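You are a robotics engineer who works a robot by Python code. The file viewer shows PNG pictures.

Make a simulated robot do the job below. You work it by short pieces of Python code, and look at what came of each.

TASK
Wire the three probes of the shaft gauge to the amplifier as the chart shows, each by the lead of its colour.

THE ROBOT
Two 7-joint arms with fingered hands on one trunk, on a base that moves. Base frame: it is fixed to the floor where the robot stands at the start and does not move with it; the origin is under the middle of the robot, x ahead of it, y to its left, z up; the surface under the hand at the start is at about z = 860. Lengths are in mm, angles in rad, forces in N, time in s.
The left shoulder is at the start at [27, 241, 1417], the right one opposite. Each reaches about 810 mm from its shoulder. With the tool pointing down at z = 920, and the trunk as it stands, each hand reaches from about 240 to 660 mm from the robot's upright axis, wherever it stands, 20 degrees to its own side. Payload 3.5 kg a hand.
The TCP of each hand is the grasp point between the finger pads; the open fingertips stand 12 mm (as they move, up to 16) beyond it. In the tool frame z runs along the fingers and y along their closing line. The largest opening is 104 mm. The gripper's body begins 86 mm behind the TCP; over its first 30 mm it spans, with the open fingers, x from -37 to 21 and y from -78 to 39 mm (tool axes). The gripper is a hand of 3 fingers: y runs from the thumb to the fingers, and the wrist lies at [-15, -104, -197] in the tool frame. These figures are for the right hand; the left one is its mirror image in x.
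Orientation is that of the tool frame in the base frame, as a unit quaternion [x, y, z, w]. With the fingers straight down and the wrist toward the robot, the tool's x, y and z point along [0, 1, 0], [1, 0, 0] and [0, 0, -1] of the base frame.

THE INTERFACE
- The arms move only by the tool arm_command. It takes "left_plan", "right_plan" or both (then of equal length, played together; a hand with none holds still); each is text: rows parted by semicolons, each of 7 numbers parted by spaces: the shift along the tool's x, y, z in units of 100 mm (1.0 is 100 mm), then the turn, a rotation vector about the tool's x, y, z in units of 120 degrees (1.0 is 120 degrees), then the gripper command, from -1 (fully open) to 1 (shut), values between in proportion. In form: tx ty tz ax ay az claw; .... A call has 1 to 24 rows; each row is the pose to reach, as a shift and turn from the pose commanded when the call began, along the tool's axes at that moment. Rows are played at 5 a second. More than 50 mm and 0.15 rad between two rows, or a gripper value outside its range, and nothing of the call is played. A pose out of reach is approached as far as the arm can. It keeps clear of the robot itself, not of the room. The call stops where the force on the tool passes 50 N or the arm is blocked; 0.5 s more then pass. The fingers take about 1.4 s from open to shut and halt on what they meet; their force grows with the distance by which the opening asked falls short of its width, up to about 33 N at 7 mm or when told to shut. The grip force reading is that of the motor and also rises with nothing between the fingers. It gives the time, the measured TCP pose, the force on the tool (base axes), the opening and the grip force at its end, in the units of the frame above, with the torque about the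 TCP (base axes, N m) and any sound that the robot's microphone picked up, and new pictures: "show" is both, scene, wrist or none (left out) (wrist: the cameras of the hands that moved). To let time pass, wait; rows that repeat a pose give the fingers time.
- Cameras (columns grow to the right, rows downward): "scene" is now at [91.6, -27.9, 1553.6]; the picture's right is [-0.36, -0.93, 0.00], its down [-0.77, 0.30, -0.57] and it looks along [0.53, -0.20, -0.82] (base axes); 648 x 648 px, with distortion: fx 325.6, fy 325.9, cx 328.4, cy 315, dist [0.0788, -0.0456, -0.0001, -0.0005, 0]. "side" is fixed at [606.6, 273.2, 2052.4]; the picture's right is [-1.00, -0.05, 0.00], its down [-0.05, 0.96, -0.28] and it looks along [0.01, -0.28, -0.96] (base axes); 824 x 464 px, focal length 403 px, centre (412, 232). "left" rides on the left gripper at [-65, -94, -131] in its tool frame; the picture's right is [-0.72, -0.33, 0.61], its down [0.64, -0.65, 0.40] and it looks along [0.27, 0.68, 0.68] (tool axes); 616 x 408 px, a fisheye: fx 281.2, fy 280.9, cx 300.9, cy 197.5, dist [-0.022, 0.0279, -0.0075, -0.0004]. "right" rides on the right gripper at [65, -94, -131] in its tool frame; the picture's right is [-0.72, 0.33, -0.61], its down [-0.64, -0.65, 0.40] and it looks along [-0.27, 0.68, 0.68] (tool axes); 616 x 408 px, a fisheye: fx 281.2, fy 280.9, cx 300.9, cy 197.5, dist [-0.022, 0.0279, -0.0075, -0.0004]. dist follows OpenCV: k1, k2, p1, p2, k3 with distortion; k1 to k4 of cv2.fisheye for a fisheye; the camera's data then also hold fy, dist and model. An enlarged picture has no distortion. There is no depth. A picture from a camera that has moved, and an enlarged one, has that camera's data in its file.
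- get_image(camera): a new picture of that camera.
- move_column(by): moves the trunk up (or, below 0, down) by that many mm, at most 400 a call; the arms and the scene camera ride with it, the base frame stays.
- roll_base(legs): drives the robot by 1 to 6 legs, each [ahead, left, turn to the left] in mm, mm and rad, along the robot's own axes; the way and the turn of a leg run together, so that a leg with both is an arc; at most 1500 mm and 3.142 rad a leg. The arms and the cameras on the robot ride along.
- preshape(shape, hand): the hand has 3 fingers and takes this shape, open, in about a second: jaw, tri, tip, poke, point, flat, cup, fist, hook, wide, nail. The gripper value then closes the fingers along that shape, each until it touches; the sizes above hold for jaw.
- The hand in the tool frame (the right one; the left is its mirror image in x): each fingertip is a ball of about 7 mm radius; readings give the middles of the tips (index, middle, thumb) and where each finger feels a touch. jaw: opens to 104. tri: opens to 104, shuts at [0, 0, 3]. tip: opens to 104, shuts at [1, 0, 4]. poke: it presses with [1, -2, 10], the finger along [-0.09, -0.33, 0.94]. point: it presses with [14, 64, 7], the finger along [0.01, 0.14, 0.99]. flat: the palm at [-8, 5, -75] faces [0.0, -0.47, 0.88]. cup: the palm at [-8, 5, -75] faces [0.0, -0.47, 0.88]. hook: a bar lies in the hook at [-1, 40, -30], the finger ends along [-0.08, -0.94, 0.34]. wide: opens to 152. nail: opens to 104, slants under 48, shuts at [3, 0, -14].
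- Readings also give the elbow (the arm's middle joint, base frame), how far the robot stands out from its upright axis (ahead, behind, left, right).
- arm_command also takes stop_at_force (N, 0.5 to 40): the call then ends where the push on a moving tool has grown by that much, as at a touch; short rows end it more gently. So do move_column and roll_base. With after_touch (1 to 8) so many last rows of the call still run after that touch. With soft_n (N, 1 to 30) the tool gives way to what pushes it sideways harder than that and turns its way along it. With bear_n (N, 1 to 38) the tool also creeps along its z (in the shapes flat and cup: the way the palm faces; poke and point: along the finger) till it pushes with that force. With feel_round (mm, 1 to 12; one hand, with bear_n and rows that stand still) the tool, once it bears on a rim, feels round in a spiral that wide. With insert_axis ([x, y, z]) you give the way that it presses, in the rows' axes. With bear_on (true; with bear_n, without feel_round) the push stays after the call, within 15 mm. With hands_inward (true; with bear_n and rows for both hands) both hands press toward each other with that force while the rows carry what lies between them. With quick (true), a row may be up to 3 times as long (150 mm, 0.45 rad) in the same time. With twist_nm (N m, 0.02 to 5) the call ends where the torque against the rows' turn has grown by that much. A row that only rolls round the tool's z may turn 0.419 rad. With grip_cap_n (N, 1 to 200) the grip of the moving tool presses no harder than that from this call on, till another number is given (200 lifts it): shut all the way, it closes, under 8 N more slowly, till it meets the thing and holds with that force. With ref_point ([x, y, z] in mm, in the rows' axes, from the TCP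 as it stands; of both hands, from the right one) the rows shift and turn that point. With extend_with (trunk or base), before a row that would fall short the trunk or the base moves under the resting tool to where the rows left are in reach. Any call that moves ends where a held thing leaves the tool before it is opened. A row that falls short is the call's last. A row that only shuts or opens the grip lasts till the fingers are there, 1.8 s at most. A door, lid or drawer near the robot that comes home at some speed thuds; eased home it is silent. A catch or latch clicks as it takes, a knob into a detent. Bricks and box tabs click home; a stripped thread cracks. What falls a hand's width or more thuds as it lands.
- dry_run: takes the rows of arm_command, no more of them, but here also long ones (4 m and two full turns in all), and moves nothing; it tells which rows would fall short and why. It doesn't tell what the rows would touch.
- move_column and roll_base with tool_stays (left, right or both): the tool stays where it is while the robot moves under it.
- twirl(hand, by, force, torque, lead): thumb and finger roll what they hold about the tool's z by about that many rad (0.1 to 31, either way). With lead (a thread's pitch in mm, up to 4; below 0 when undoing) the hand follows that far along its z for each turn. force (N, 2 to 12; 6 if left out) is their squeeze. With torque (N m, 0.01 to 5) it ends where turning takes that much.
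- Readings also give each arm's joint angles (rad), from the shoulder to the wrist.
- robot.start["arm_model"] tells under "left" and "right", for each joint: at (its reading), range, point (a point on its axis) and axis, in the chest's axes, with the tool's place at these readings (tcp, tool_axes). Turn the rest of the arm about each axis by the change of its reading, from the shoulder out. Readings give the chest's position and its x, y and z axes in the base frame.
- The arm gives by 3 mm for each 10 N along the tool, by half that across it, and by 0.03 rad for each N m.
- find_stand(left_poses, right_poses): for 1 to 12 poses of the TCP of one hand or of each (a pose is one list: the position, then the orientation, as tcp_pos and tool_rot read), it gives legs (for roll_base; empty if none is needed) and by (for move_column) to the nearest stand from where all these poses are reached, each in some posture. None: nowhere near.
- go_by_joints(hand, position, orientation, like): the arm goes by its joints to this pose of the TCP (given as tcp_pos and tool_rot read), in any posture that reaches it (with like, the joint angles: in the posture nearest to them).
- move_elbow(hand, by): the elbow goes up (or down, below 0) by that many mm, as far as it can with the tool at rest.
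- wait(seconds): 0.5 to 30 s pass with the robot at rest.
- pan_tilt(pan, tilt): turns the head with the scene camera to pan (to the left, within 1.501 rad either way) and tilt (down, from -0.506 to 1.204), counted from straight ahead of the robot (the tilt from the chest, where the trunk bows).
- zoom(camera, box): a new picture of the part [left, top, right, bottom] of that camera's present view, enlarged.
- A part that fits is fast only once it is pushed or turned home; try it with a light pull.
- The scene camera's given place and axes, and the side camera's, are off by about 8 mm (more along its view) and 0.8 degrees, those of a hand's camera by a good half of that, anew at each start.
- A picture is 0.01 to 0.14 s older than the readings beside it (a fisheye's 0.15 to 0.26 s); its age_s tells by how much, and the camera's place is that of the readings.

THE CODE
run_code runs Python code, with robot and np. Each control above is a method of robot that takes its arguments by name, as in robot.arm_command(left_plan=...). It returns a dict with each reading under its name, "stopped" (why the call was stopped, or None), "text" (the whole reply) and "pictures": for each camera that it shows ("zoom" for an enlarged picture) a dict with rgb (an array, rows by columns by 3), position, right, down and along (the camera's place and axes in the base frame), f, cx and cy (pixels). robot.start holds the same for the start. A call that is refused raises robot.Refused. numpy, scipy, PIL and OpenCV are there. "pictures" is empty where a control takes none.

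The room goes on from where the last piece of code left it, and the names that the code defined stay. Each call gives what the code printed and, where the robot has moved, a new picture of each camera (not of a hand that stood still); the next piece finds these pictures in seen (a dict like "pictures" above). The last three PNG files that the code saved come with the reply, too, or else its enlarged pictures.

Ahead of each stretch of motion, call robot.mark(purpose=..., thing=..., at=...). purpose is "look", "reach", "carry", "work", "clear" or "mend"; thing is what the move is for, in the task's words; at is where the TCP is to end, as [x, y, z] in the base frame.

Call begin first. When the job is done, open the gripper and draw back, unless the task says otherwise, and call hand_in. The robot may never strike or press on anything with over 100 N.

Request:
begin()

```text
The code runs in /workdir/runs/start0.
time_s: 0.0
left_tcp_pos: [469.2, -61.2, 1280.7]
left_tool_rot: [0.707, 0.707, 0.001, 0.0]
left_contact_force: [-1.0, -0.1, -0.4]
left_wrist_torque: [0.02, 0.0, -0.01]
left_opening: 103.6
left_grasp_force: 0.1
left_shape: jaw
left_fingertips: [[-6.2, 57.8, 2.6], [10.5, 59.3, 4.2], [-0.5, -59.7, 1.7]]
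left_joint angles: [1.201, -0.134, -0.929, 1.592, 0.382, -2.0, 1.052]
left_elbow: [306.0, 175.4, 1321.1]
right_tcp_pos: [359.2, -439.4, 1235.0]
right_tool_rot: [0.707, 0.707, 0.001, 0.001]
right_contact_force: [-0.4, 0.5, 0.9]
right_wrist_torque: [0.0, -0.03, 0.02]
right_opening: 103.9
right_grasp_force: 0.0
right_shape: jaw
right_fingertips: [[6.4, 58.8, 3.5], [-11.1, 59.4, 4.3], [0.8, -58.7, 2.3]]
right_joint angles: [-0.044, 2.452, -0.574, 2.21, 1.337, -0.052, 0.941]
right_elbow: [65.0, -445.7, 1641.4]
trunk travel left (down, up): [-511.0, 243.0]
robot x, y, heading: [0.2, -1.6, -0.002]
stands out: [545.0, 240.0, 300.0, 523.0]
chest position: [6.8, 0.1, 1417.1]
chest axes: [[0.9998, 0.0, -0.0198], [0.0, 1.0, 0.0], [0.0198, 0.0, 0.9998]]
head pan, tilt: [-0.368, 0.967]
at 0 s; pictures: scene, right, left, side
```

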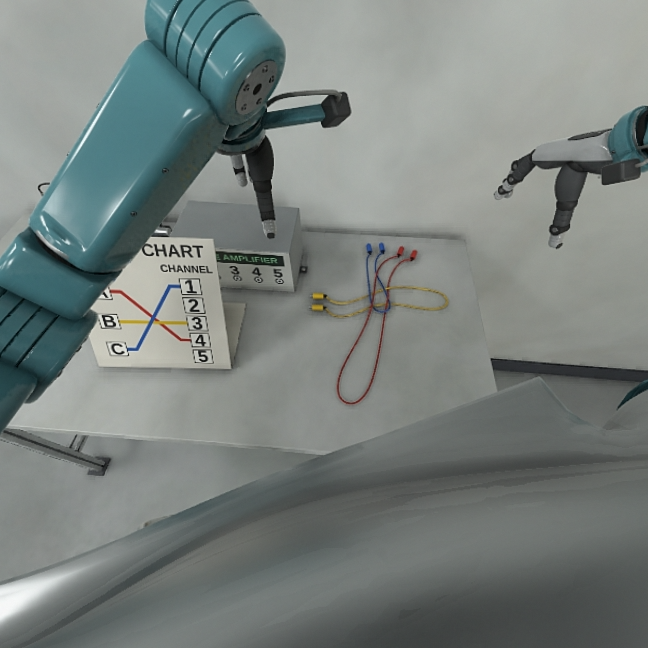

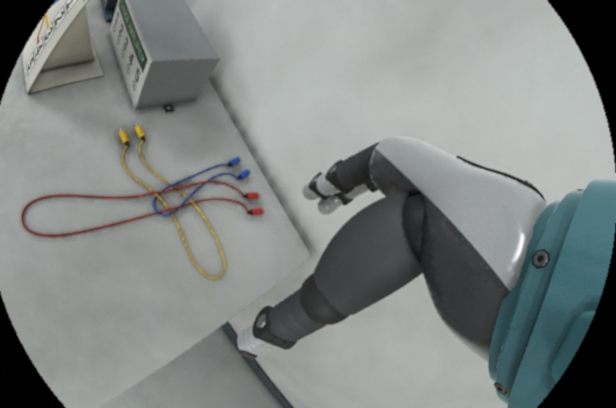

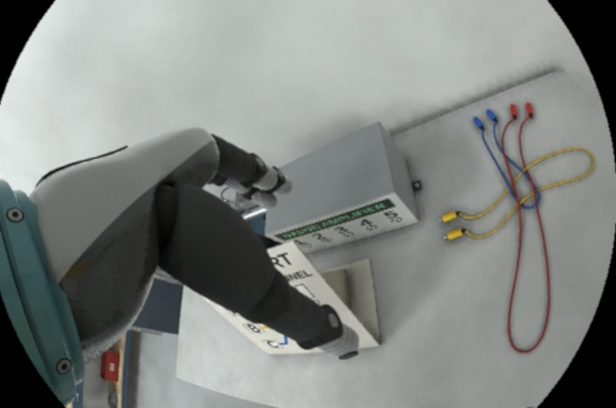

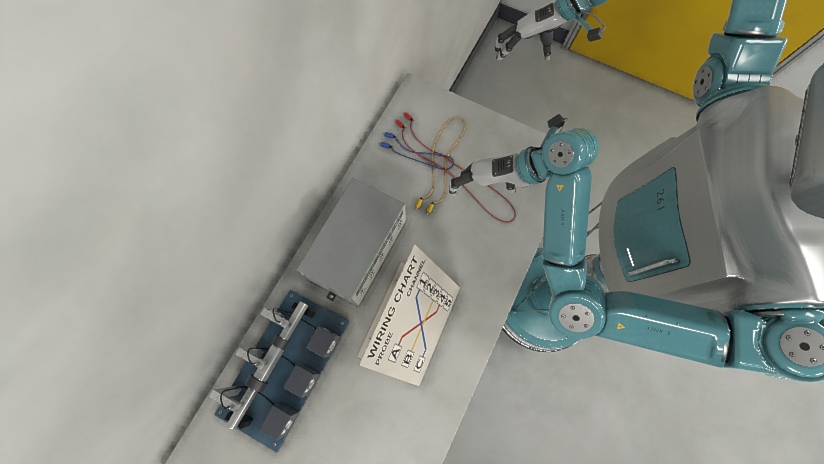

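```python
from PIL import Image
import cv2, json
def save(p,name):
    Image.fromarray(np.asarray(p['rgb']).astype(np.uint8)).save(name)
print(robot.start.keys())
print(robot.start['arm_model'])
for k,v in robot.start['pictures'].items():
    print(k,{a:b for a,b in v.items() if a!='rgb'})
z1=robot.zoom(camera='side',box=[200,270,380,460])
z2=robot.zoom(camera='side',box=[340,230,480,400])
z3=robot.zoom(camera='side',box=[370,90,530,240])
print(z1['text'])
print({a:b for a,b in z1['pictures']['zoom'].items() if a!='rgb'})
```

```text
dict_keys(['stopped', 'text', 'time_s', 'left_tcp_pos', 'left_tool_rot', 'left_contact_force', 'left_wrist_torque', 'left_opening', 'left_grasp_force', 'left_shape', 'left_fingertips', 'left_joint angles', 'left_elbow', 'right_tcp_pos', 'right_tool_rot', 'right_contact_force', 'right_wrist_torque', 'right_opening', 'right_grasp_force', 'right_shape', 'right_fingertips', 'right_joint angles', 'right_elbow', 'trunk travel left (down, up)', 'robot x, y, heading', 'stands out', 'chest position', 'chest axes', 'head pan, tilt', 'pictures', 'arm_model'])
{'left': {'at': [1.20166, -0.13369, -0.92764, 1.59174, 0.38293, -2.00015, 1.05278], 'range': [[-1.15192, 2.96706], [-0.40143, 2.56563], [-2.56563, 2.56563], [0.03491, 2.51327], [-2.86234, 2.86234], [-2.00713, 2.00713], [-3.00197, 3.00197]], 'point': [[20.0, 173.5, 0.0], [20.0, 240.5, 0.0], [103.6, 228.5, -32.4], [302.1, 177.5, -90.7], [337.4, 102.8, -46.7], [355.9, -46.7, 67.9], [389.9, -46.7, 24.6]], 'axis': [[0.0, -1.0, 0.0], [0.3608, 0.0, 0.9326], [-0.9243, 0.1333, 0.3576], [-0.3633, -0.5944, -0.7175], [-0.0976, 0.7901, -0.6051], [-0.6832, -0.4953, -0.5365], [-0.6173, -0.0006, 0.7867]], 'slides': [False, False, False, False, False, False, False], 'tcp': [464.2, -61.7, -127.3], 'tool_axes': [[-0.0006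, 1.0, 0.0003], [0.9998, 0.0006, 0.0196], [0.0196, 0.0003, -0.9998]]}, 'right': {'at': [-0.04398, 2.45271, -0.57334, 2.20906, 1.33762, -0.05306, 0.94021], 'range': [[-1.15192, 2.96706], [-0.40143, 2.56563], [-2.56563, 2.56563], [0.03491, 2.51327], [-2.86234, 2.86234], [-2.00713, 2.00713], [-3.00197, 3.00197]], 'point': [[20.0, -173.5, 0.0], [20.0, -240.5, 0.0], [23.1, -298.0, 69.8], [53.9, -444.3, 221.6], [126.0, -462.3, 164.7], [247.4, -454.3, 19.7], [281.4, -454.3, -23.6]], 'axis': [[0.0, -1.0, 0.0], [-0.999, 0.0, 0.0439], [0.0339, -0.6357, 0.7712], [0.5654, 0.6485, 0.5097], [0.6416, 0.0425, -0.7659], [0.6349, -0.5897, 0.4992], [0.6179, -0.0003, -0.7863]], 'slides': [False, False, False, False, False, False, False], 'tcp': [355.8, -439.2, -175.4], 'tool_axes': [[0.0002, 1.0, -0.0002], [0.9998, -0.0002, 0.0203], [0.0203, -0.0002, -0.9998]]}}
scene {'position': array([  91.6,  -27.9, 1553.6]), 'right': array([-0.3597, -0.9331,  0.    ]), 'down': array([-0.7682,  0.2961, -0.5676]), 'along': array([ 0.5296, -0.2042, -0.8233]), 'f': 325.6, 'cx': 328.4, 'cy': 315.0, 'fy': 325.9, 'dist': array([ 0.0788, -0.0456, -0.0001, -0.0005,  0.    ]), 'model': 'radial', 'age_s': 0.074}
right {'position': array([ 265.8, -375. , 1366.7]), 'right': array([ 0.3259, -0.7201,  0.6125]), 'down': array([-0.6536, -0.6397, -0.4043]), 'along': array([ 0.683 , -0.2686, -0.6792]), 'f': 281.2, 'cx': 300.9, 'cy': 197.5, 'fy': 280.9, 'dist': array([-0.022 ,  0.0279, -0.0075, -0.0004]), 'model': 'fisheye', 'age_s': 0.216}
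left {'position': array([ 374.6, -126.1, 1410.9]), 'right': array([-0.3248, -0.7188, -0.6147]), 'down': array([-0.6529,  0.6406, -0.4043]), 'along': array([ 0.6844,  0.27  , -0.6773]), 'f': 281.2, 'cx': 300.9, 'cy': 197.5, 'fy': 280.9, 'dist': array([-0.022 ,  0.0279, -0.0075, -0.0004]), 'model': 'fisheye', 'age_s': 0.173}
side {'position': array([ 606.6,  273.2, 2052.4]), 'right': array([-0.9987, -0.0509,  0.    ]), 'down': array([-0.0489,  0.9581, -0.2821]), 'along': array([ 0.0144, -0.2817, -0.9594]), 'f': 403.4, 'cx': 412.0, 'cy': 232.0, 'age_s': 0.1}
2.44 times; it has an f, cx and cy of its own
{'position': array([ 606.6,  273.2, 2052.4]), 'right': array([-0.9987, -0.0509,  0.    ]), 'down': array([-0.0489,  0.9581, -0.2821]), 'along': array([ 0.0144, -0.2817, -0.9594]), 'f': 985.1, 'cx': 709.9, 'cy': -92.8, 'age_s': 0.1}
at 0 s; pictures: 002_zoom.png, 003_zoom.png, 004_zoom.png
```

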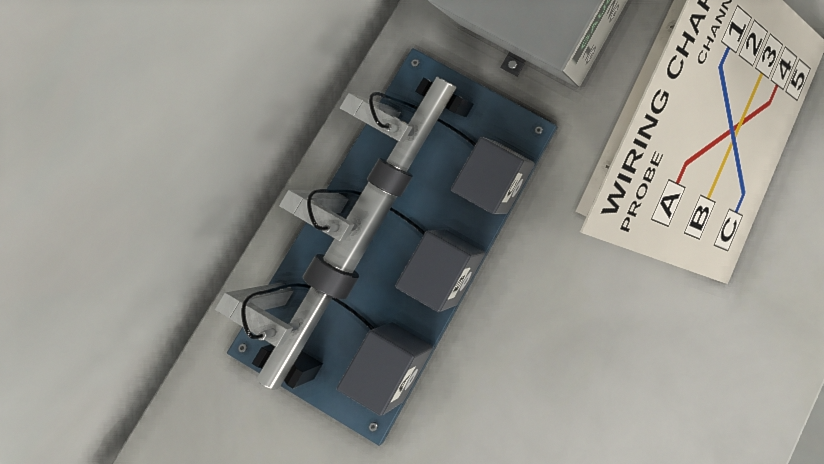

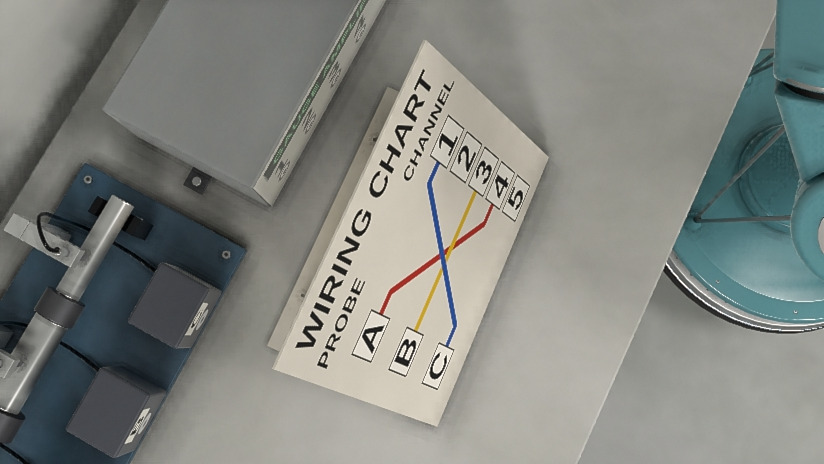

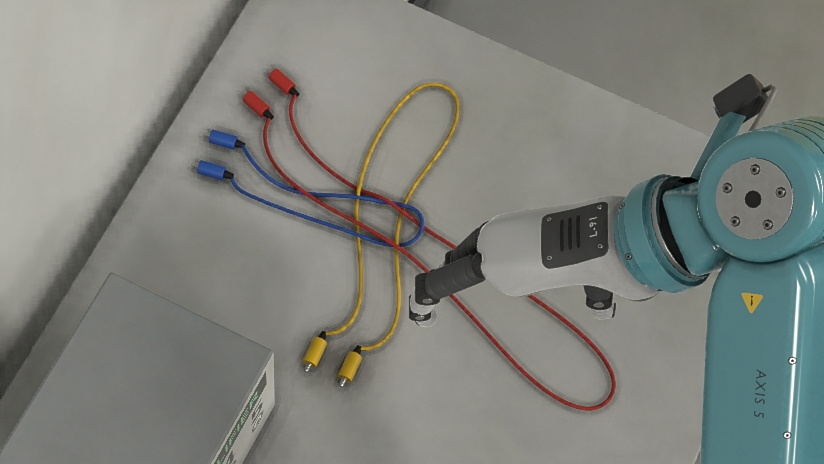

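```python
z1=robot.zoom(camera='scene',box=[340,235,448,343]); save(z1['pictures']['zoom'],'a.png')
z2=robot.zoom(camera='scene',box=[205,225,335,355]); save(z2['pictures']['zoom'],'b.png')
z3=robot.zoom(camera='side',box=[375,105,475,180]); save(z3['pictures']['zoom'],'c.png')
Z0=dict(s1=z1['pictures']['zoom'],s2=z2['pictures']['zoom'],d1=z3['pictures']['zoom'])
for k,v in Z0.items(): print(k,{a:b for a,b in v.items() if a!='rgb'},v['rgb'].shape)
```

```text
s1 {'position': array([  91.6,  -27.9, 1553.6]), 'right': array([-0.3597, -0.9331,  0.    ]), 'down': array([-0.7682,  0.2961, -0.5676]), 'along': array([ 0.5296, -0.2042, -0.8233]), 'f': 1964.2, 'cx': -68.1, 'cy': 479.6, 'age_s': 0.074} (648, 648, 3)
s2 {'position': array([  91.6,  -27.9, 1553.6]), 'right': array([-0.3597, -0.9331,  0.    ]), 'down': array([-0.7682,  0.2961, -0.5676]), 'along': array([ 0.5296, -0.2042, -0.8233]), 'f': 1631.1, 'cx': 613.1, 'cy': 447.7, 'age_s': 0.074} (648, 648, 3)
d1 {'position': array([ 606.6,  273.2, 2052.4]), 'right': array([-0.9987, -0.0509,  0.    ]), 'down': array([-0.0489,  0.9581, -0.2821]), 'along': array([ 0.0144, -0.2817, -0.9594]), 'f': 2495.7, 'cx': 331.6, 'cy': 785.7, 'age_s': 0.1} (464, 824, 3)
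at 0 s; pictures: a.png, b.png, c.png
```

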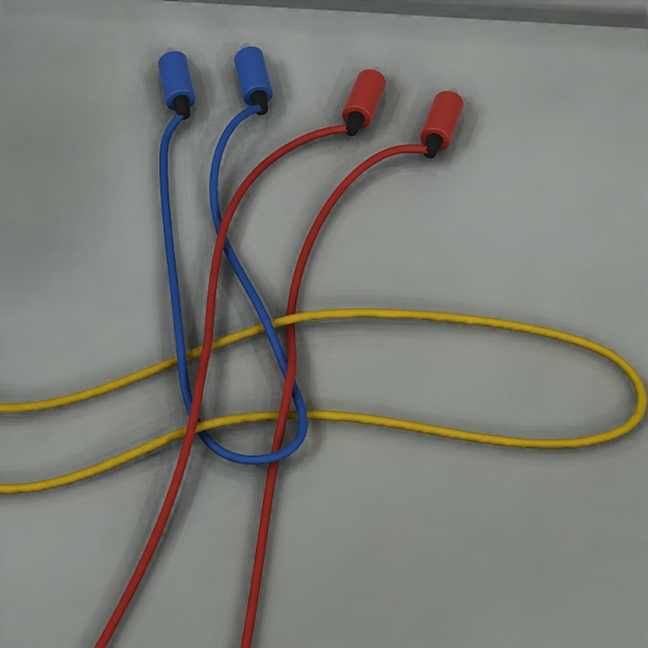

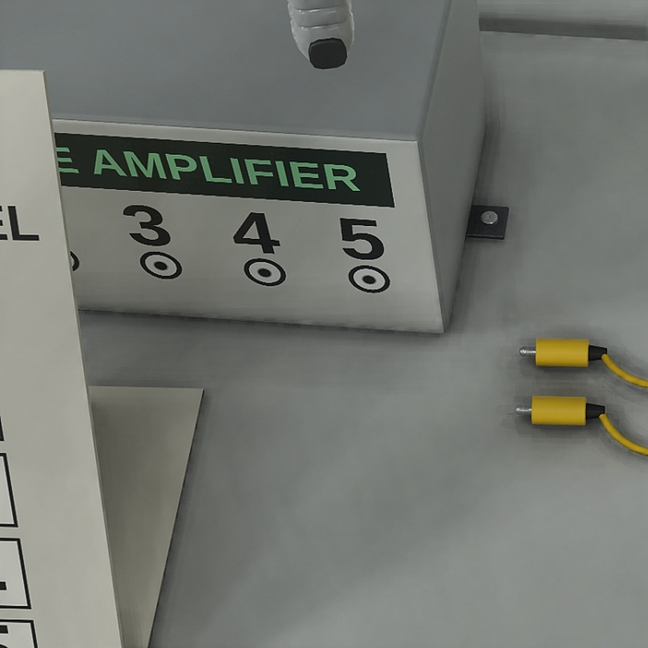

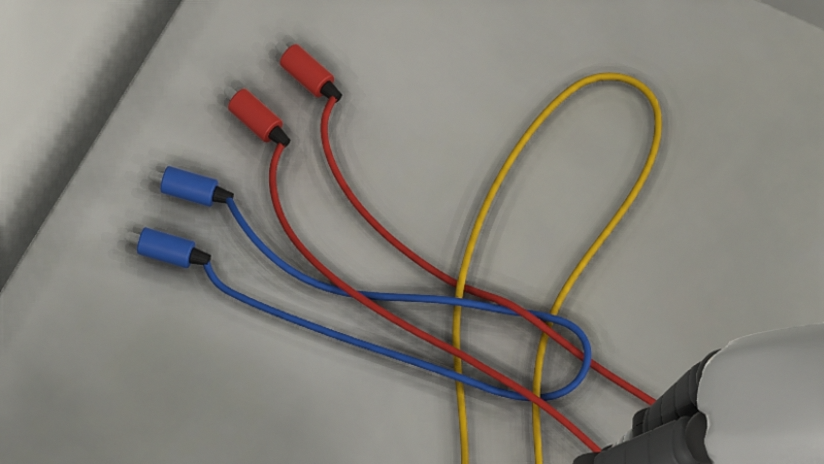

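```python
import numpy as np
from scipy.spatial.transform import Rotation as Rot
np.set_printoptions(precision=1,suppress=True,linewidth=160)
def ray(p,u,v):
    f=p['f']; fy=p.get('fy',f)
    K=np.array([[f,0,p['cx']],[0,fy,p['cy']],[0,0,1.]])
    pt=np.array([[[u,v]]],float)
    m=p.get('model')
    if m=='fisheye':
        x,y=cv2.fisheye.undistortPoints(pt,K,np.array(p['dist'],float))[0,0]
    elif m=='radial':
        x,y=cv2.undistortPoints(pt,K,np.array(p['dist'],float))[0,0]
    else:
        x,y=(u-p['cx'])/f,(v-p['cy'])/fy
    d=x*np.array(p['right'])+y*np.array(p['down'])+np.array(p['along'])
    return np.array(p['position'],float),d/np.linalg.norm(d)
def proj(p,P):
    P=np.atleast_2d(np.array(P,float))
    R=np.array([p['right'],p['down'],p['along']])
    c=(P-np.array(p['position']))@R.T
    f=p['f']; fy=p.get('fy',f)
    K=np.array([[f,0,p['cx']],[0,fy,p['cy']],[0,0,1.]])
    m=p.get('model')
    if m=='fisheye':
        o=cv2.fisheye.projectPoints(c[None],np.zeros(3),np.zeros(3),K,np.array(p['dist'],float))[0][0]
    elif m=='radial':
        o=cv2.projectPoints(c,np.zeros(3),np.zeros(3),K,np.array(p['dist'],float))[0][:,0]
    else:
        o=np.c_[p['cx']+f*c[:,0]/c[:,2],p['cy']+fy*c[:,1]/c[:,2]]
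    return o.squeeze()
def onz(p,u,v,z):
    o,d=ray(p,u,v); return o+d*(z-o[2])/d[2]
def tri(*obs):
    A=np.zeros((3,3));b=np.zeros(3);rs=[ray(*o) for o in obs]
    for o,d in rs:
        M=np.eye(3)-np.outer(d,d);A+=M;b+=M@o
    P=np.linalg.solve(A,b)
    return P,[round(float(np.linalg.norm(np.cross(P-o,d))),1) for o,d in rs]
S=robot.start['pictures']
s1,s2,d1=Z0['s1'],Z0['s2'],Z0['d1']
print('blue1',tri((s1,176,76),(d1,167,247)))
print('blue2',tri((s1,253,72),(d1,189,186)))
print('red1',tri((s1,365,94),(d1,256,114)))
print('red2',tri((s1,442,117),(d1,307,70)))
print('yel loop',tri((s1,643,398),(d1,628,78)))
sd=S['side'];sc=S['scene']
print('y1',tri((s2,562,352),(sd,419,203)))
print('y2',tri((s2,558,410),(sd,431,208)))
print('amp top front right',tri((s2,416,141),(sd,406,204)))
print('chart top right',tri((s2,44,70),(sd,415,245)))
print('chart bot right',tri((sc,231,369),(sd,460,288)))
print('chart bot left',tri((sc,98,366),(sd,419,386)))
for n,uv in dict(tabcorner=(408,74),tabfront1=(443,464),tabfront2=(505,325),tabback=(165,464),g1=(291,290),g2=(349,320),g3=(277,452),g4=(214,414),ampFL=(358,305)).items():
    print(n,onz(sd,*uv,860))
```

```text
blue1 (array([ 729.2, -393.8,  846. ]), [13.7, 13.7])
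blue2 (array([ 719.7, -432.5,  844. ]), [13.8, 13.8])
red1 (array([ 685.4, -478.2,  844.3]), [13.4, 13.4])
red2 (array([ 658.6, -507.7,  842.9]), [13.1, 13.1])
yel loop (array([ 479.6, -516.9,  829.9]), [10.5, 10.5])
y1 (array([ 609.1, -188.3,  849.7]), [10.9, 10.9])
y2 (array([ 570.6, -172.1,  853.5]), [10.9, 10.9])
amp top front right (array([ 645.4, -130.7,  994.4]), [12.1, 12.1])
chart top right (array([ 615.1,   17.1, 1113. ]), [12.5, 12.5])
chart bot right (array([477.4,  75.8, 850.8]), [12.0, 12.0])
chart bot left (array([589.9, 354. , 857.8]), [14.3, 14.3])
tabcorner [ 667.6 -648.9  860. ]
tabfront1 [510.4 555.3 860. ]
tabfront2 [342.2 188.8 860. ]
tabback [1242.1  592.6  860. ]
g1 [972.6 119.8 860. ]
g2 [793.1 197.6 860. ]
g3 [951.4 549.4 860. ]
g4 [1136.1  465.8  860. ]
ampFL [770.9 153.4 860. ]
at 0 s; pictures: none, as the robot has not moved
```

```python
z1=robot.zoom(camera='right',box=[10,0,230,150]); save(z1['pictures']['zoom'],'a.png')
z2=robot.zoom(camera='left',box=[230,120,480,370]); save(z2['pictures']['zoom'],'b.png')
z3=robot.zoom(camera='side',box=[250,315,360,445]); save(z3['pictures']['zoom'],'c.png')
Z0.update(r1=z1['pictures']['zoom'],l1=z2['pictures']['zoom'],d2=z3['pictures']['zoom'])
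for k,v in Z0.items(): print(k,{a:b for a,b in v.items() if a!='rgb'},v['rgb'].shape)
```

```text
s1 {'position': array([  91.6,  -27.9, 1553.6]), 'right': array([-0.4, -0.9,  0. ]), 'down': array([-0.8,  0.3, -0.6]), 'along': array([ 0.5, -0.2, -0.8]), 'f': 1964.2, 'cx': -68.1, 'cy': 479.6, 'age_s': 0.074} (648, 648, 3)
s2 {'position': array([  91.6,  -27.9, 1553.6]), 'right': array([-0.4, -0.9,  0. ]), 'down': array([-0.8,  0.3, -0.6]), 'along': array([ 0.5, -0.2, -0.8]), 'f': 1631.1, 'cx': 613.1, 'cy': 447.7, 'age_s': 0.074} (648, 648, 3)
d1 {'position': array([ 606.6,  273.2, 2052.4]), 'right': array([-1. , -0.1,  0. ]), 'down': array([-0. ,  1. , -0.3]), 'along': array([ 0. , -0.3, -1. ]), 'f': 2495.7, 'cx': 331.6, 'cy': 785.7, 'age_s': 0.1} (464, 824, 3)
r1 {'position': array([ 265.8, -375. , 1366.7]), 'right': array([ 0.3, -0.7,  0.6]), 'down': array([-0.7, -0.6, -0.4]), 'along': array([ 0.7, -0.3, -0.7]), 'f': 312.7, 'cx': 670.5, 'cy': 670.5, 'age_s': 0.216} (616, 616, 3)
l1 {'position': array([ 374.6, -126.1, 1410.9]), 'right': array([-0.3, -0.7, -0.6]), 'down': array([-0.7,  0.6, -0.4]), 'along': array([ 0.7,  0.3, -0.7]), 'f': 519.0, 'cx': 155.6, 'cy': 172.8, 'age_s': 0.173} (616, 616, 3)
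d2 {'position': array([ 606.6,  273.2, 2052.4]), 'right': array([-1. , -0.1,  0. ]), 'down': array([-0. ,  1. , -0.3]), 'along': array([ 0. , -0.3, -1. ]), 'f': 1439.8, 'cx': 793.9, 'cy': -296.2, 'age_s': 0.1} (464, 824, 3)
at 0 s; pictures: a.png, b.png, c.png
```

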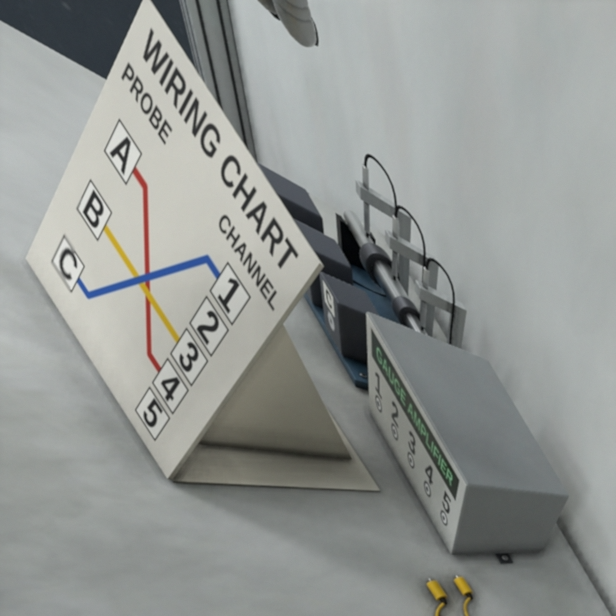

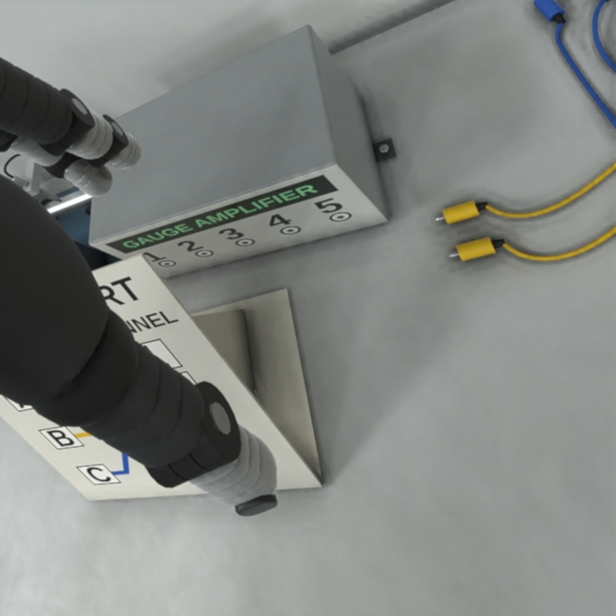

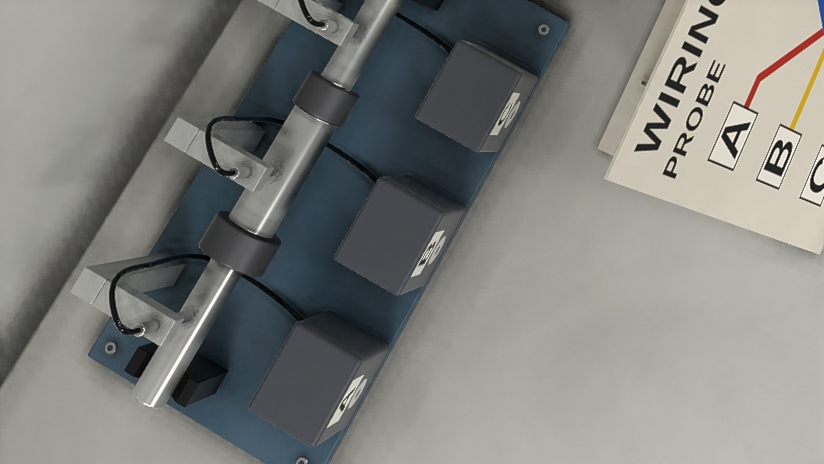

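```python
from scipy.optimize import least_squares
za=robot.zoom(camera='side',box=[340,230,480,400])['pictures']['zoom']
zb=robot.zoom(camera='side',box=[370,90,530,240])['pictures']['zoom']
zc=robot.zoom(camera='side',box=[200,270,380,460])['pictures']['zoom']
Z0.update(za=za,zb=zb,zc=zc,sc=S['scene'],sd=S['side'],L=S['left'],R=S['right'])
camof=dict(s1='scene',s2='scene',sc='scene',d1='side',d2='side',za='side',zb='side',zc='side',sd='side',l1='left',L='left',r1='right',R='right')
OBS={
'TFR':dict(s2=(416,141),l1=(336,164),r1=(465,487),zb=(273,351)),
'BFR':dict(s2=(442,332),l1=(388,221),r1=(452,554)),
'TFL':dict(l1=(89,243),r1=(367,313),za=(253,184)),
'TBR':dict(l1=(309,26),r1=(569,496),zb=(111,273)),
'cTR':dict(s2=(44,70),l1=(140,255),r1=(321,267),za=(425,40)),
'cTL':dict(r1=(148,-3),za=(273,369)),
'cbBR':dict(s2=(204,389),l1=(288,289),r1=(380,490),za=(388,87)),
'cFR':dict(l1=(323,486),r1=(172,480),sc=(231,369),za=(548,157)),
'cFL':dict(l1=(88,499),r1=(26,259),sc=(98,366),za=(437,426)),
's1':dict(l1=(166,264),r1=(380,406)),
's2':dict(l1=(204,254),r1=(395,434)),
's3':dict(s2=(160,265),l1=(246,243),r1=(411,463)),
's4':dict(s2=(264,272),l1=(291,230),r1=(427,489)),
's5':dict(s2=(369,279),l1=(341,216),r1=(443,517)),
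'Y1':dict(s2=(562,352),l1=(461,211),r1=(463,587),zb=(316,351)),
'Y2':dict(s2=(558,410),l1=(476,248),r1=(436,590),zb=(350,365)),
'bolt':dict(s2=(489,217),l1=(385,149),r1=(505,558)),
'B1':dict(s1=(176,76),d1=(167,247),L=(478,123),R=(234,162)),
'B2':dict(s1=(253,72),d1=(189,186),L=(492,116),R=(244,174)),
'R1':dict(s1=(365,94),d1=(256,114),L=(514,111),R=(253,196)),
'R2':dict(s1=(442,117),d1=(307,70),L=(530,110),R=(257,211)),
}
def corr(p,c):
    q=dict(p); R=Rot.from_rotvec(c[3:]).as_matrix()
    q['position']=np.array(p['position'])+c[:3]
    for k in('right','down','along'): q[k]=R@np.array(p[k])
    return q
cams=['scene','side','left','right']; sig={'scene':(6,.01),'side':(6,.01),'left':(3,.006),'right':(3,.006)}
names=list(OBS)
P0=np.array([tri(*[(Z0[k],*uv) for k,uv in OBS[n].items()])[0] for n in names])
def res(x):
    C={c:x[6*i:6*i+6] for i,c in enumerate(cams)}; P=x[24:].reshape(-1,3); r=[]
    for n,p in zip(names,P):
        for k,uv in OBS[n].items():
            o,d=ray(corr(Z0[k],C[camof[k]]),*uv)
            r+=list(np.cross(p-o,d)/1.0)
    for c in cams: r+=list(C[c][:3]/sig[c][0])+list(C[c][3:]/sig[c][1])
    return np.array(r)
sol=least_squares(res,np.r_[np.zeros(24),P0.ravel()],x_scale=np.r_[np.tile([1,1,1,.002,.002,.002],4),np.ones(P0.size)],loss='soft_l1')
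C0={c:sol.x[6*i:6*i+6] for i,c in enumerate(cams)}; PT=dict(zip(names,sol.x[24:].reshape(-1,3)))
for c in cams: print(c,C0[c][:3],np.degrees(C0[c][3:]))
print('rms',np.sqrt(np.mean(sol.fun**2)))
d=PT['TFL']-PT['TFR']; th=np.arctan2(-d[0],d[1]); print('theta',th)
d=PT['s1']-PT['s5']; print(np.arctan2(-d[0],d[1]))
def B(P): P=np.array(P); return np.array([P[0]*np.cos(th)+P[1]*np.sin(th),-P[0]*np.sin(th)+P[1]*np.cos(th),P[2]])
for n in names: print(n,PT[n],B(PT[n]))
```

```text
scene [-6.9  5.3  7.4] [0.1 0.  1. ]
side [-0.4 -1.3 -3.4] [-0.6  0.4 -0.5]
left [ 0.4 -1.6 -3.9] [ 0.1 -0.  -0.2]
right [0.9 0.7 2.5] [ 0.1 -0.3  0.2]
rms 0.5392181994462035
theta -0.4377044872159481
-0.4621971592494215
TFR [ 633.6 -124.3 1012.9] [ 626.6  156.  1012.9]
BFR [ 634.9 -123.6  869.7] [627.4 157.1 869.7]
TFL [ 756.6  138.5 1017.5] [ 626.6  446.2 1017.5]
TBR [ 783.6 -194.2 1013.9] [ 792.   156.3 1013.9]
cTR [ 602.9   21.7 1129. ] [ 536.9  275.2 1129. ]
cTL [ 712.5  296.9 1132.7] [ 519.5  570.9 1132.7]
cbBR [640.    6.1 871.8] [577.1 276.8 871.8]
cFR [465.2  76.3 873. ] [389.  266.3 873. ]
cFL [574.1 351.1 876.9] [371.2 561.3 876.9]
s1 [749.  115.  904.8] [629.7 421.7 904.8]
s2 [722.3  62.2 906.6] [627.8 362.5 906.6]
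s3 [695.7   8.8 909.4] [626.4 302.8 909.4]
s4 [670.4 -41.9 913.5] [625.  246.3 913.5]
s5 [645.9 -91.9 915.5] [624.  190.6 915.5]
Y1 [ 594.4 -179.4  876.3] [614.4  89.4 876.3]
Y2 [ 559.1 -164.8  877.5] [576.2  87.7 877.5]
bolt [ 702.6 -172.2  872.8] [709.4 141.9 872.8]
B1 [ 710.8 -377.6  877. ] [803.9 -40.8 877. ]
B2 [ 700.5 -414.3  876.9] [810.1 -78.3 876.9]
R1 [ 668.2 -460.1  876.4] [ 800.2 -133.5  876.4]
R2 [ 641.4 -487.3  877. ] [ 787.5 -169.5  877. ]
at 0 s; pictures: 011_zoom.png, 012_zoom.png, 013_zoom.png
```

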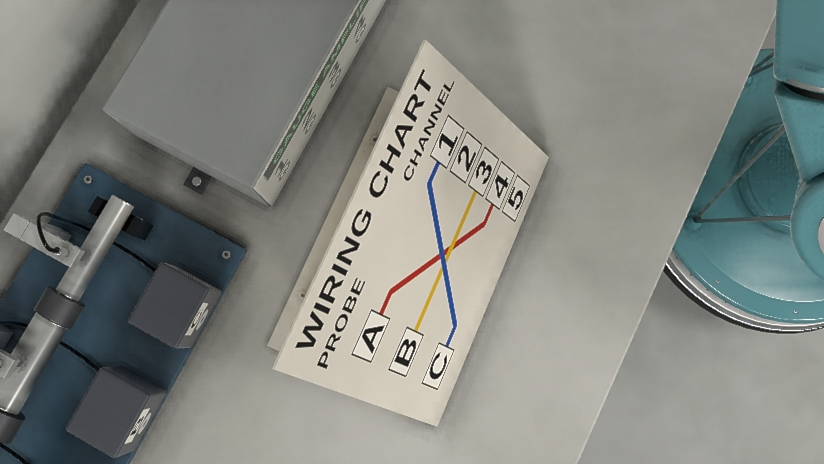

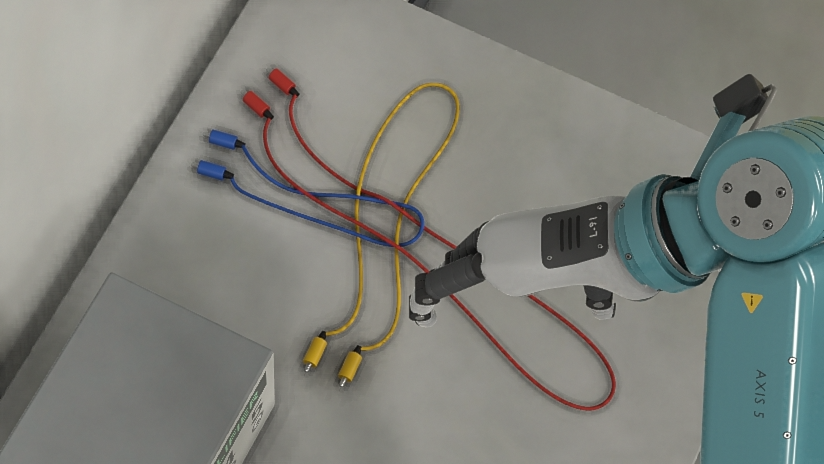

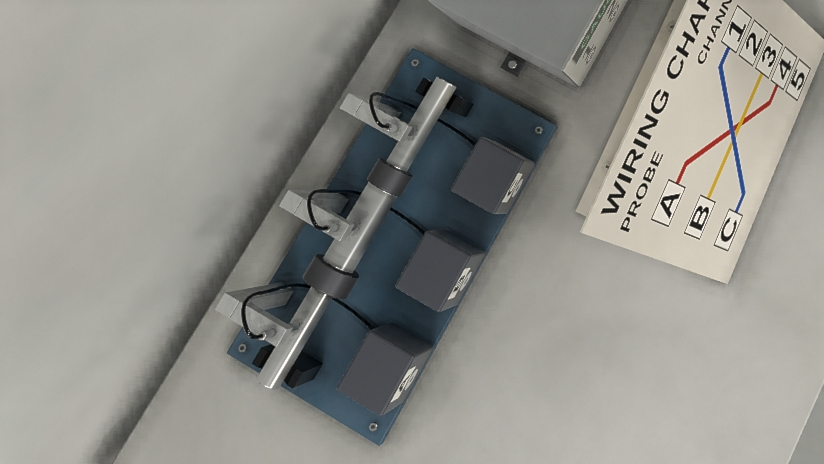

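```python
ZC={k:corr(v,C0[camof[k]]) for k,v in Z0.items()}
ZT=869
def W(u,v,z): return np.array([u*np.cos(th)-v*np.sin(th),u*np.sin(th)+v*np.cos(th),z])
# orthophoto helper in bench frame: rows = -u, cols = -v
def ortho(p,z,ur,vr,s=1.0):
    us=np.arange(ur[1],ur[0],-1/s); vs=np.arange(vr[1],vr[0],-1/s)
    U,V=np.meshgrid(us,vs,indexing='ij')
    P=np.c_[(U*np.cos(th)-V*np.sin(th)).ravel(),(U*np.sin(th)+V*np.cos(th)).ravel(),np.full(U.size,z)]
    uv=proj(p,P).reshape(U.shape+(2,)).astype(np.float32)
    return cv2.remap(np.asarray(p['rgb']).astype(np.uint8),uv[...,0],uv[...,1],cv2.INTER_CUBIC)
def grid(im,ur,vr,s,step=50):
    im=im.copy()
    for u in range(int(np.ceil(ur[0]/step))*step,int(ur[1]),step):
        r=int((ur[1]-u)*s); cv2.line(im,(0,r),(8,r),(255,0,255),1); cv2.putText(im,str(u),(10,r+4),0,.4,(255,0,255),1)
    for v in range(int(np.ceil(vr[0]/step))*step,int(vr[1]),step):
        c=int((vr[1]-v)*s); cv2.line(im,(c,0),(c,8),(255,0,255),1); cv2.putText(im,str(v),(c-12,20),0,.4,(255,0,255),1)
    return im
zs=robot.zoom(camera='scene',box=[295,230,485,420])['pictures']['zoom']
zs=corr(zs,C0['scene'])
ur,vr=(300,860),(-320,160)
Image.fromarray(grid(ortho(zs,ZT+3,ur,vr,2),ur,vr,2)).save('a.png')
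ur,vr=(100,1000),(-400,1200)
Image.fromarray(grid(ortho(ZC['sd'],ZT,ur,vr,.8),ur,vr,.8,100)).save('b.png')
ur,vr=(0,1100),(-400,1800)
Image.fromarray(grid(ortho(ZC['R'],ZT,ur,vr,.6),ur,vr,.6,100)).save('c.png')
```

```text
at 0 s; pictures: a.png, b.png, c.png
```

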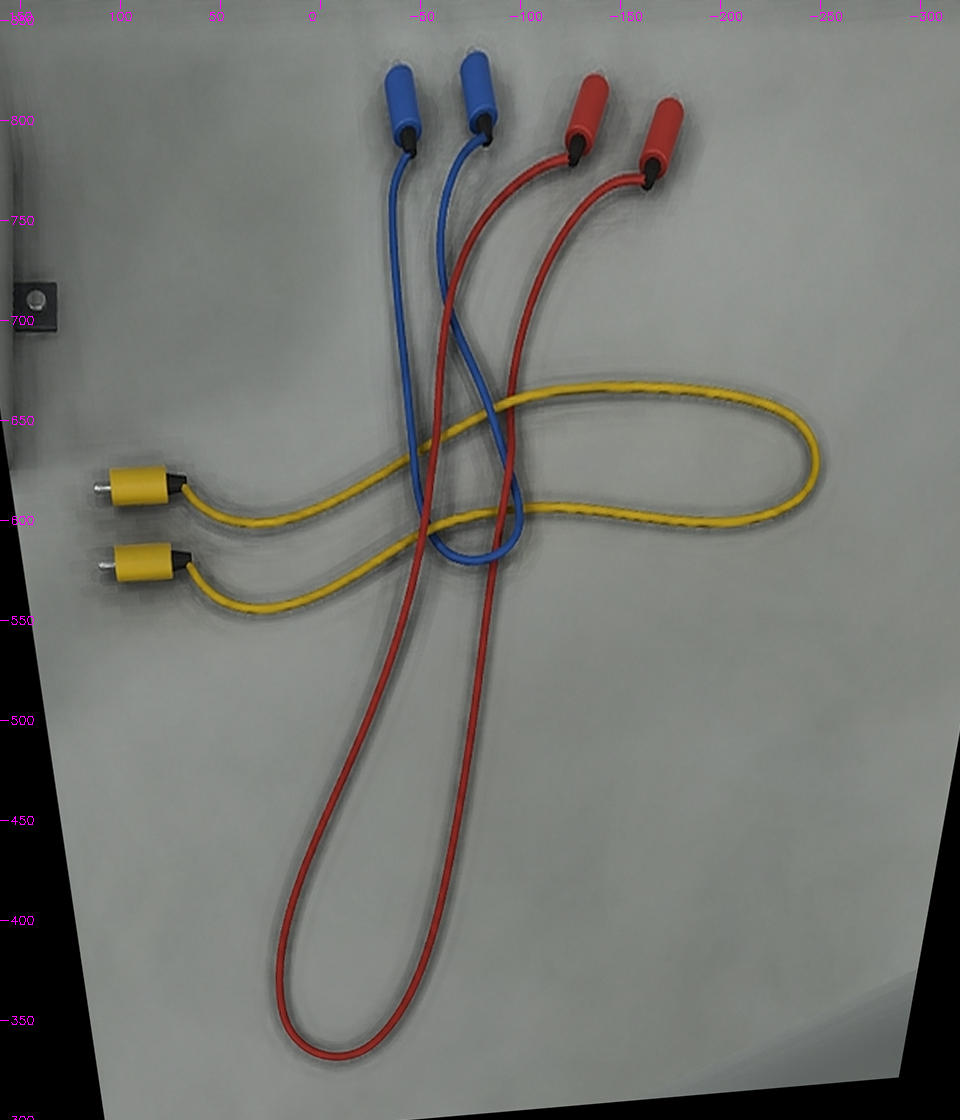

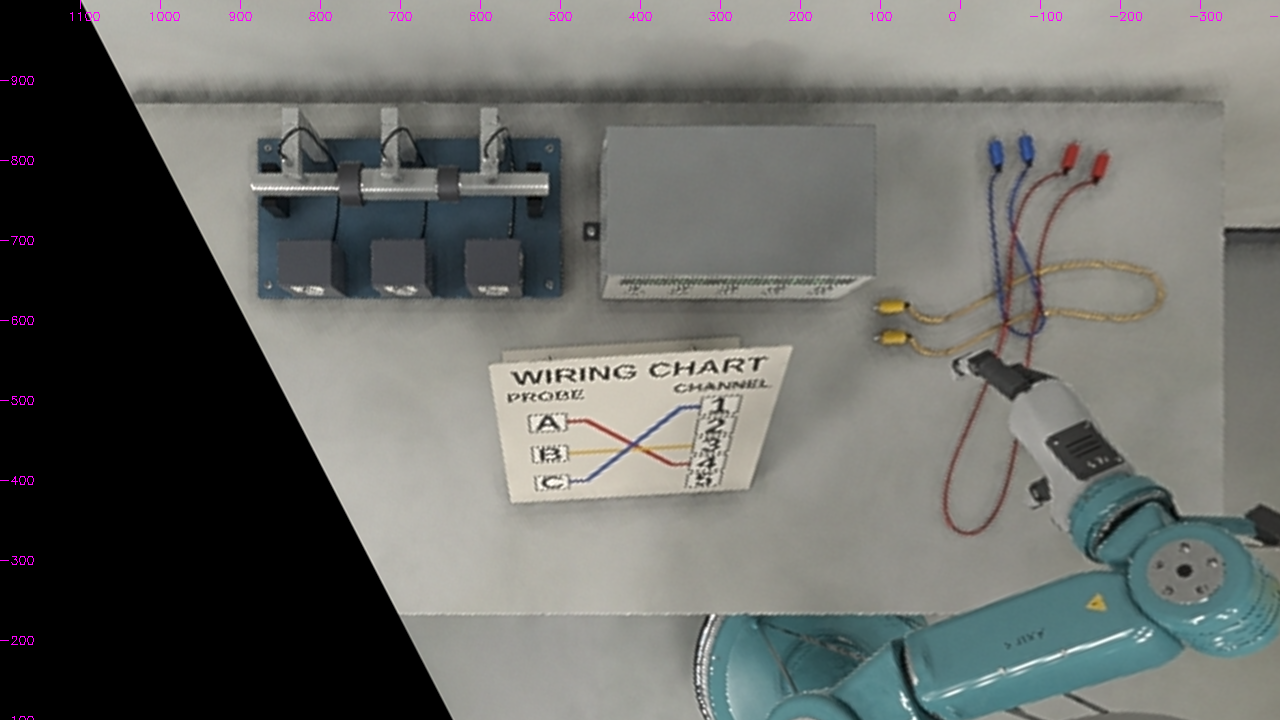

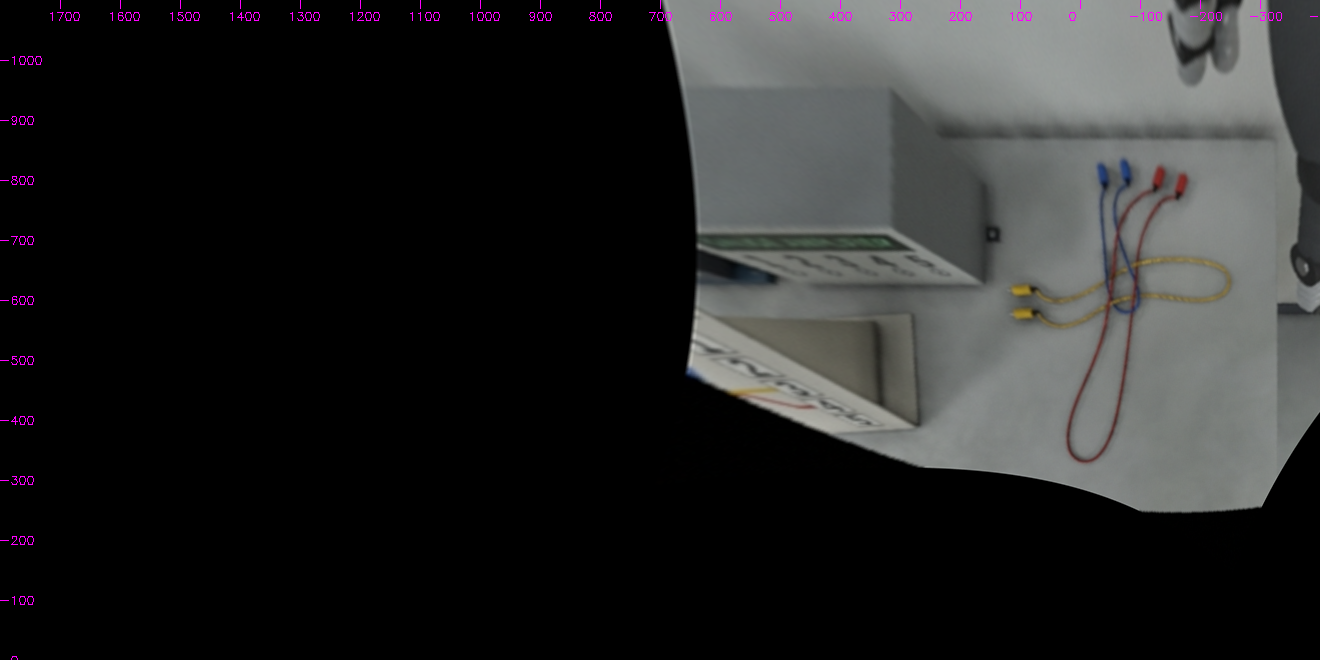

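```python
print('table FL corner',B(onz(ZC['L'],176,376,ZT)), B(onz(ZC['L'],183,290,ZT)))
print('r1 table left edge',B(onz(ZC['r1'],2,22,ZT)),B(onz(ZC['r1'],105,78,ZT)))
print('scene front edge',B(onz(ZC['sc'],5,428,ZT)),B(onz(ZC['sc'],320,454,ZT)))
print('foot',B(onz(ZC['sc'],103,468,20)),B(onz(ZC['sc'],5,437,20)))
U=W(1,0,0);V=W(0,1,0);Zv=np.array([0,0,1.])
def Rgrip(hand,yaw=0,tilt=0.26):
    # plug axis a (pin direction) horizontal at yaw from +u; hand leaned back by tilt
    a=np.cos(yaw)*U+np.sin(yaw)*V
    z=-np.cos(tilt)*Zv+np.sin(tilt)*a
    xa=np.cos(tilt)*a+np.sin(tilt)*Zv
    x=-xa if hand=='right' else xa
    return np.c_[x,np.cross(z,x),z]
def pose(P,R): return list(map(float,P))+list(map(float,Rot.from_matrix(R).as_quat()))
def fs(**k):
    r=robot.find_stand(**k); print({a:b for a,b in r.items() if a not in('pictures','stopped')})
fs(right_poses=[pose(W(800,-133,877),Rgrip('right',-.25))])
fs(left_poses=[pose(W(800,-133,877),Rgrip('left',-.25))])
fs(right_poses=[pose(W(610,246,910),Rgrip('right'))])
fs(right_poses=[pose(W(610,246,910),Rgrip('right')),pose(W(800,-133,877),Rgrip('right',-.25))])
z=robot.zoom(camera='left',box=[60,220,260,408])
z=robot.zoom(camera='scene',box=[0,380,240,620])
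```

```text
table FL corner [ 234.1 1053.4  869. ] [ 582.4 1059.4  869. ]
r1 table left edge [ 448.  1062.1  869. ] [ 524.  1066.2  869. ]
scene front edge [226.2 688.  869. ] [226.9  45.6 869. ]
foot [274.8 994.3  20. ] [ 360.1 1488.7   20. ]
{'text': 'legs: [[75.0, -75.0, 0.0], [0.0, 0.0, 0.262]]\nby: -200.0', 'legs': [[75.0, -75.0, 0.0], [0.0, 0.0, 0.262]], 'by': -200.0}
{'text': 'legs: [[75.0, -75.0, 0.0], [0.0, 0.0, -1.571]]\nby: -200.0', 'legs': [[75.0, -75.0, 0.0], [0.0, 0.0, -1.571]], 'by': -200.0}
{'text': 'legs: [[150.0, 0.0, 0.0]]\nby: -100.0', 'legs': [[150.0, 0.0, 0.0]], 'by': -100.0}
{'text': 'legs: [[75.0, -75.0, 0.0], [0.0, 0.0, 0.262]]\nby: -200.0', 'legs': [[75.0, -75.0, 0.0], [0.0, 0.0, 0.262]], 'by': -200.0}
at 0 s; pictures: scene, side, 019_zoom.png, 020_zoom.png
```

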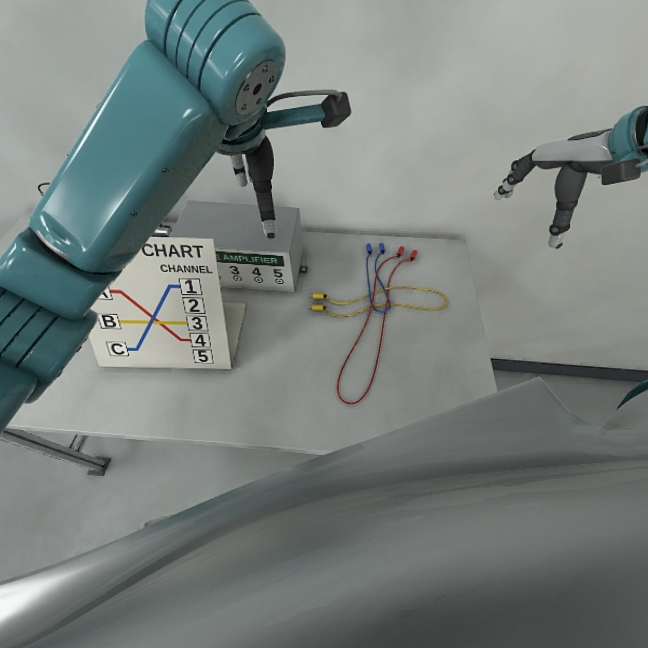

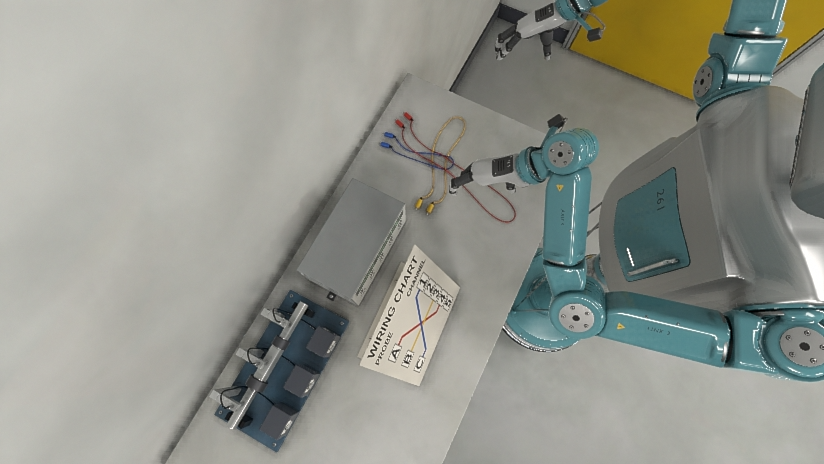

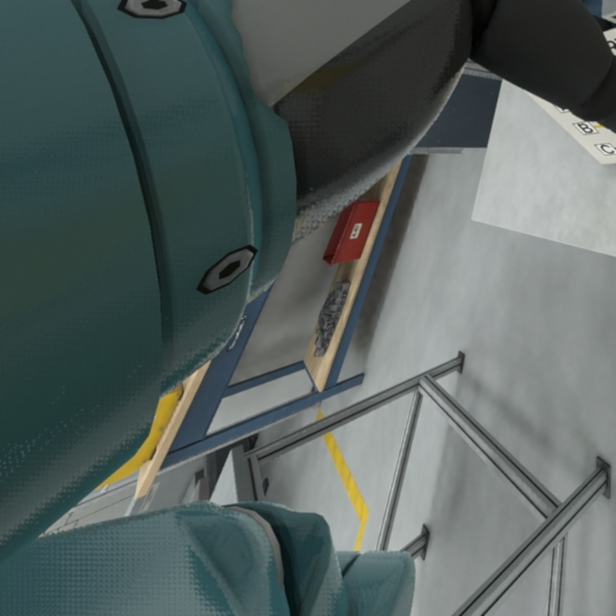

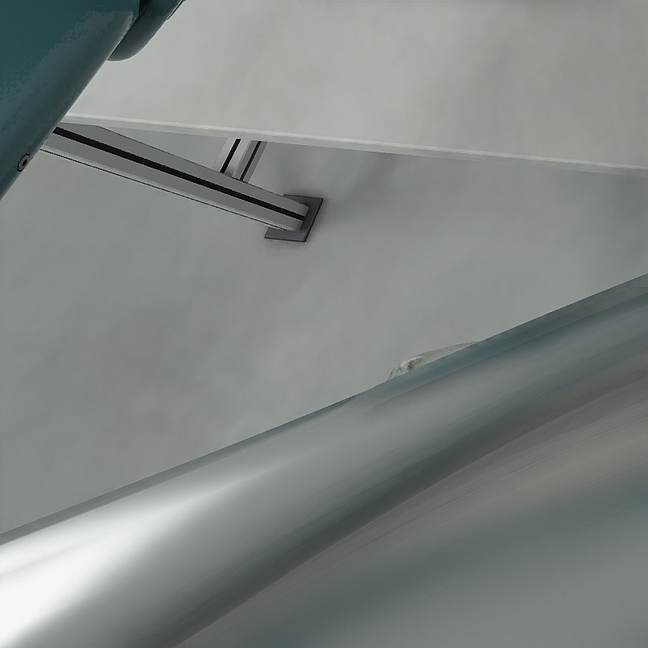

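```python
z=robot.zoom(camera='side',box=[470,60,824,400])
z=robot.zoom(camera='scene',box=[110,470,218,578])
z=robot.zoom(camera='side',box=[400,340,620,464])
```

```text
at 0 s; pictures: 022_zoom.png, 023_zoom.png, 024_zoom.png
```

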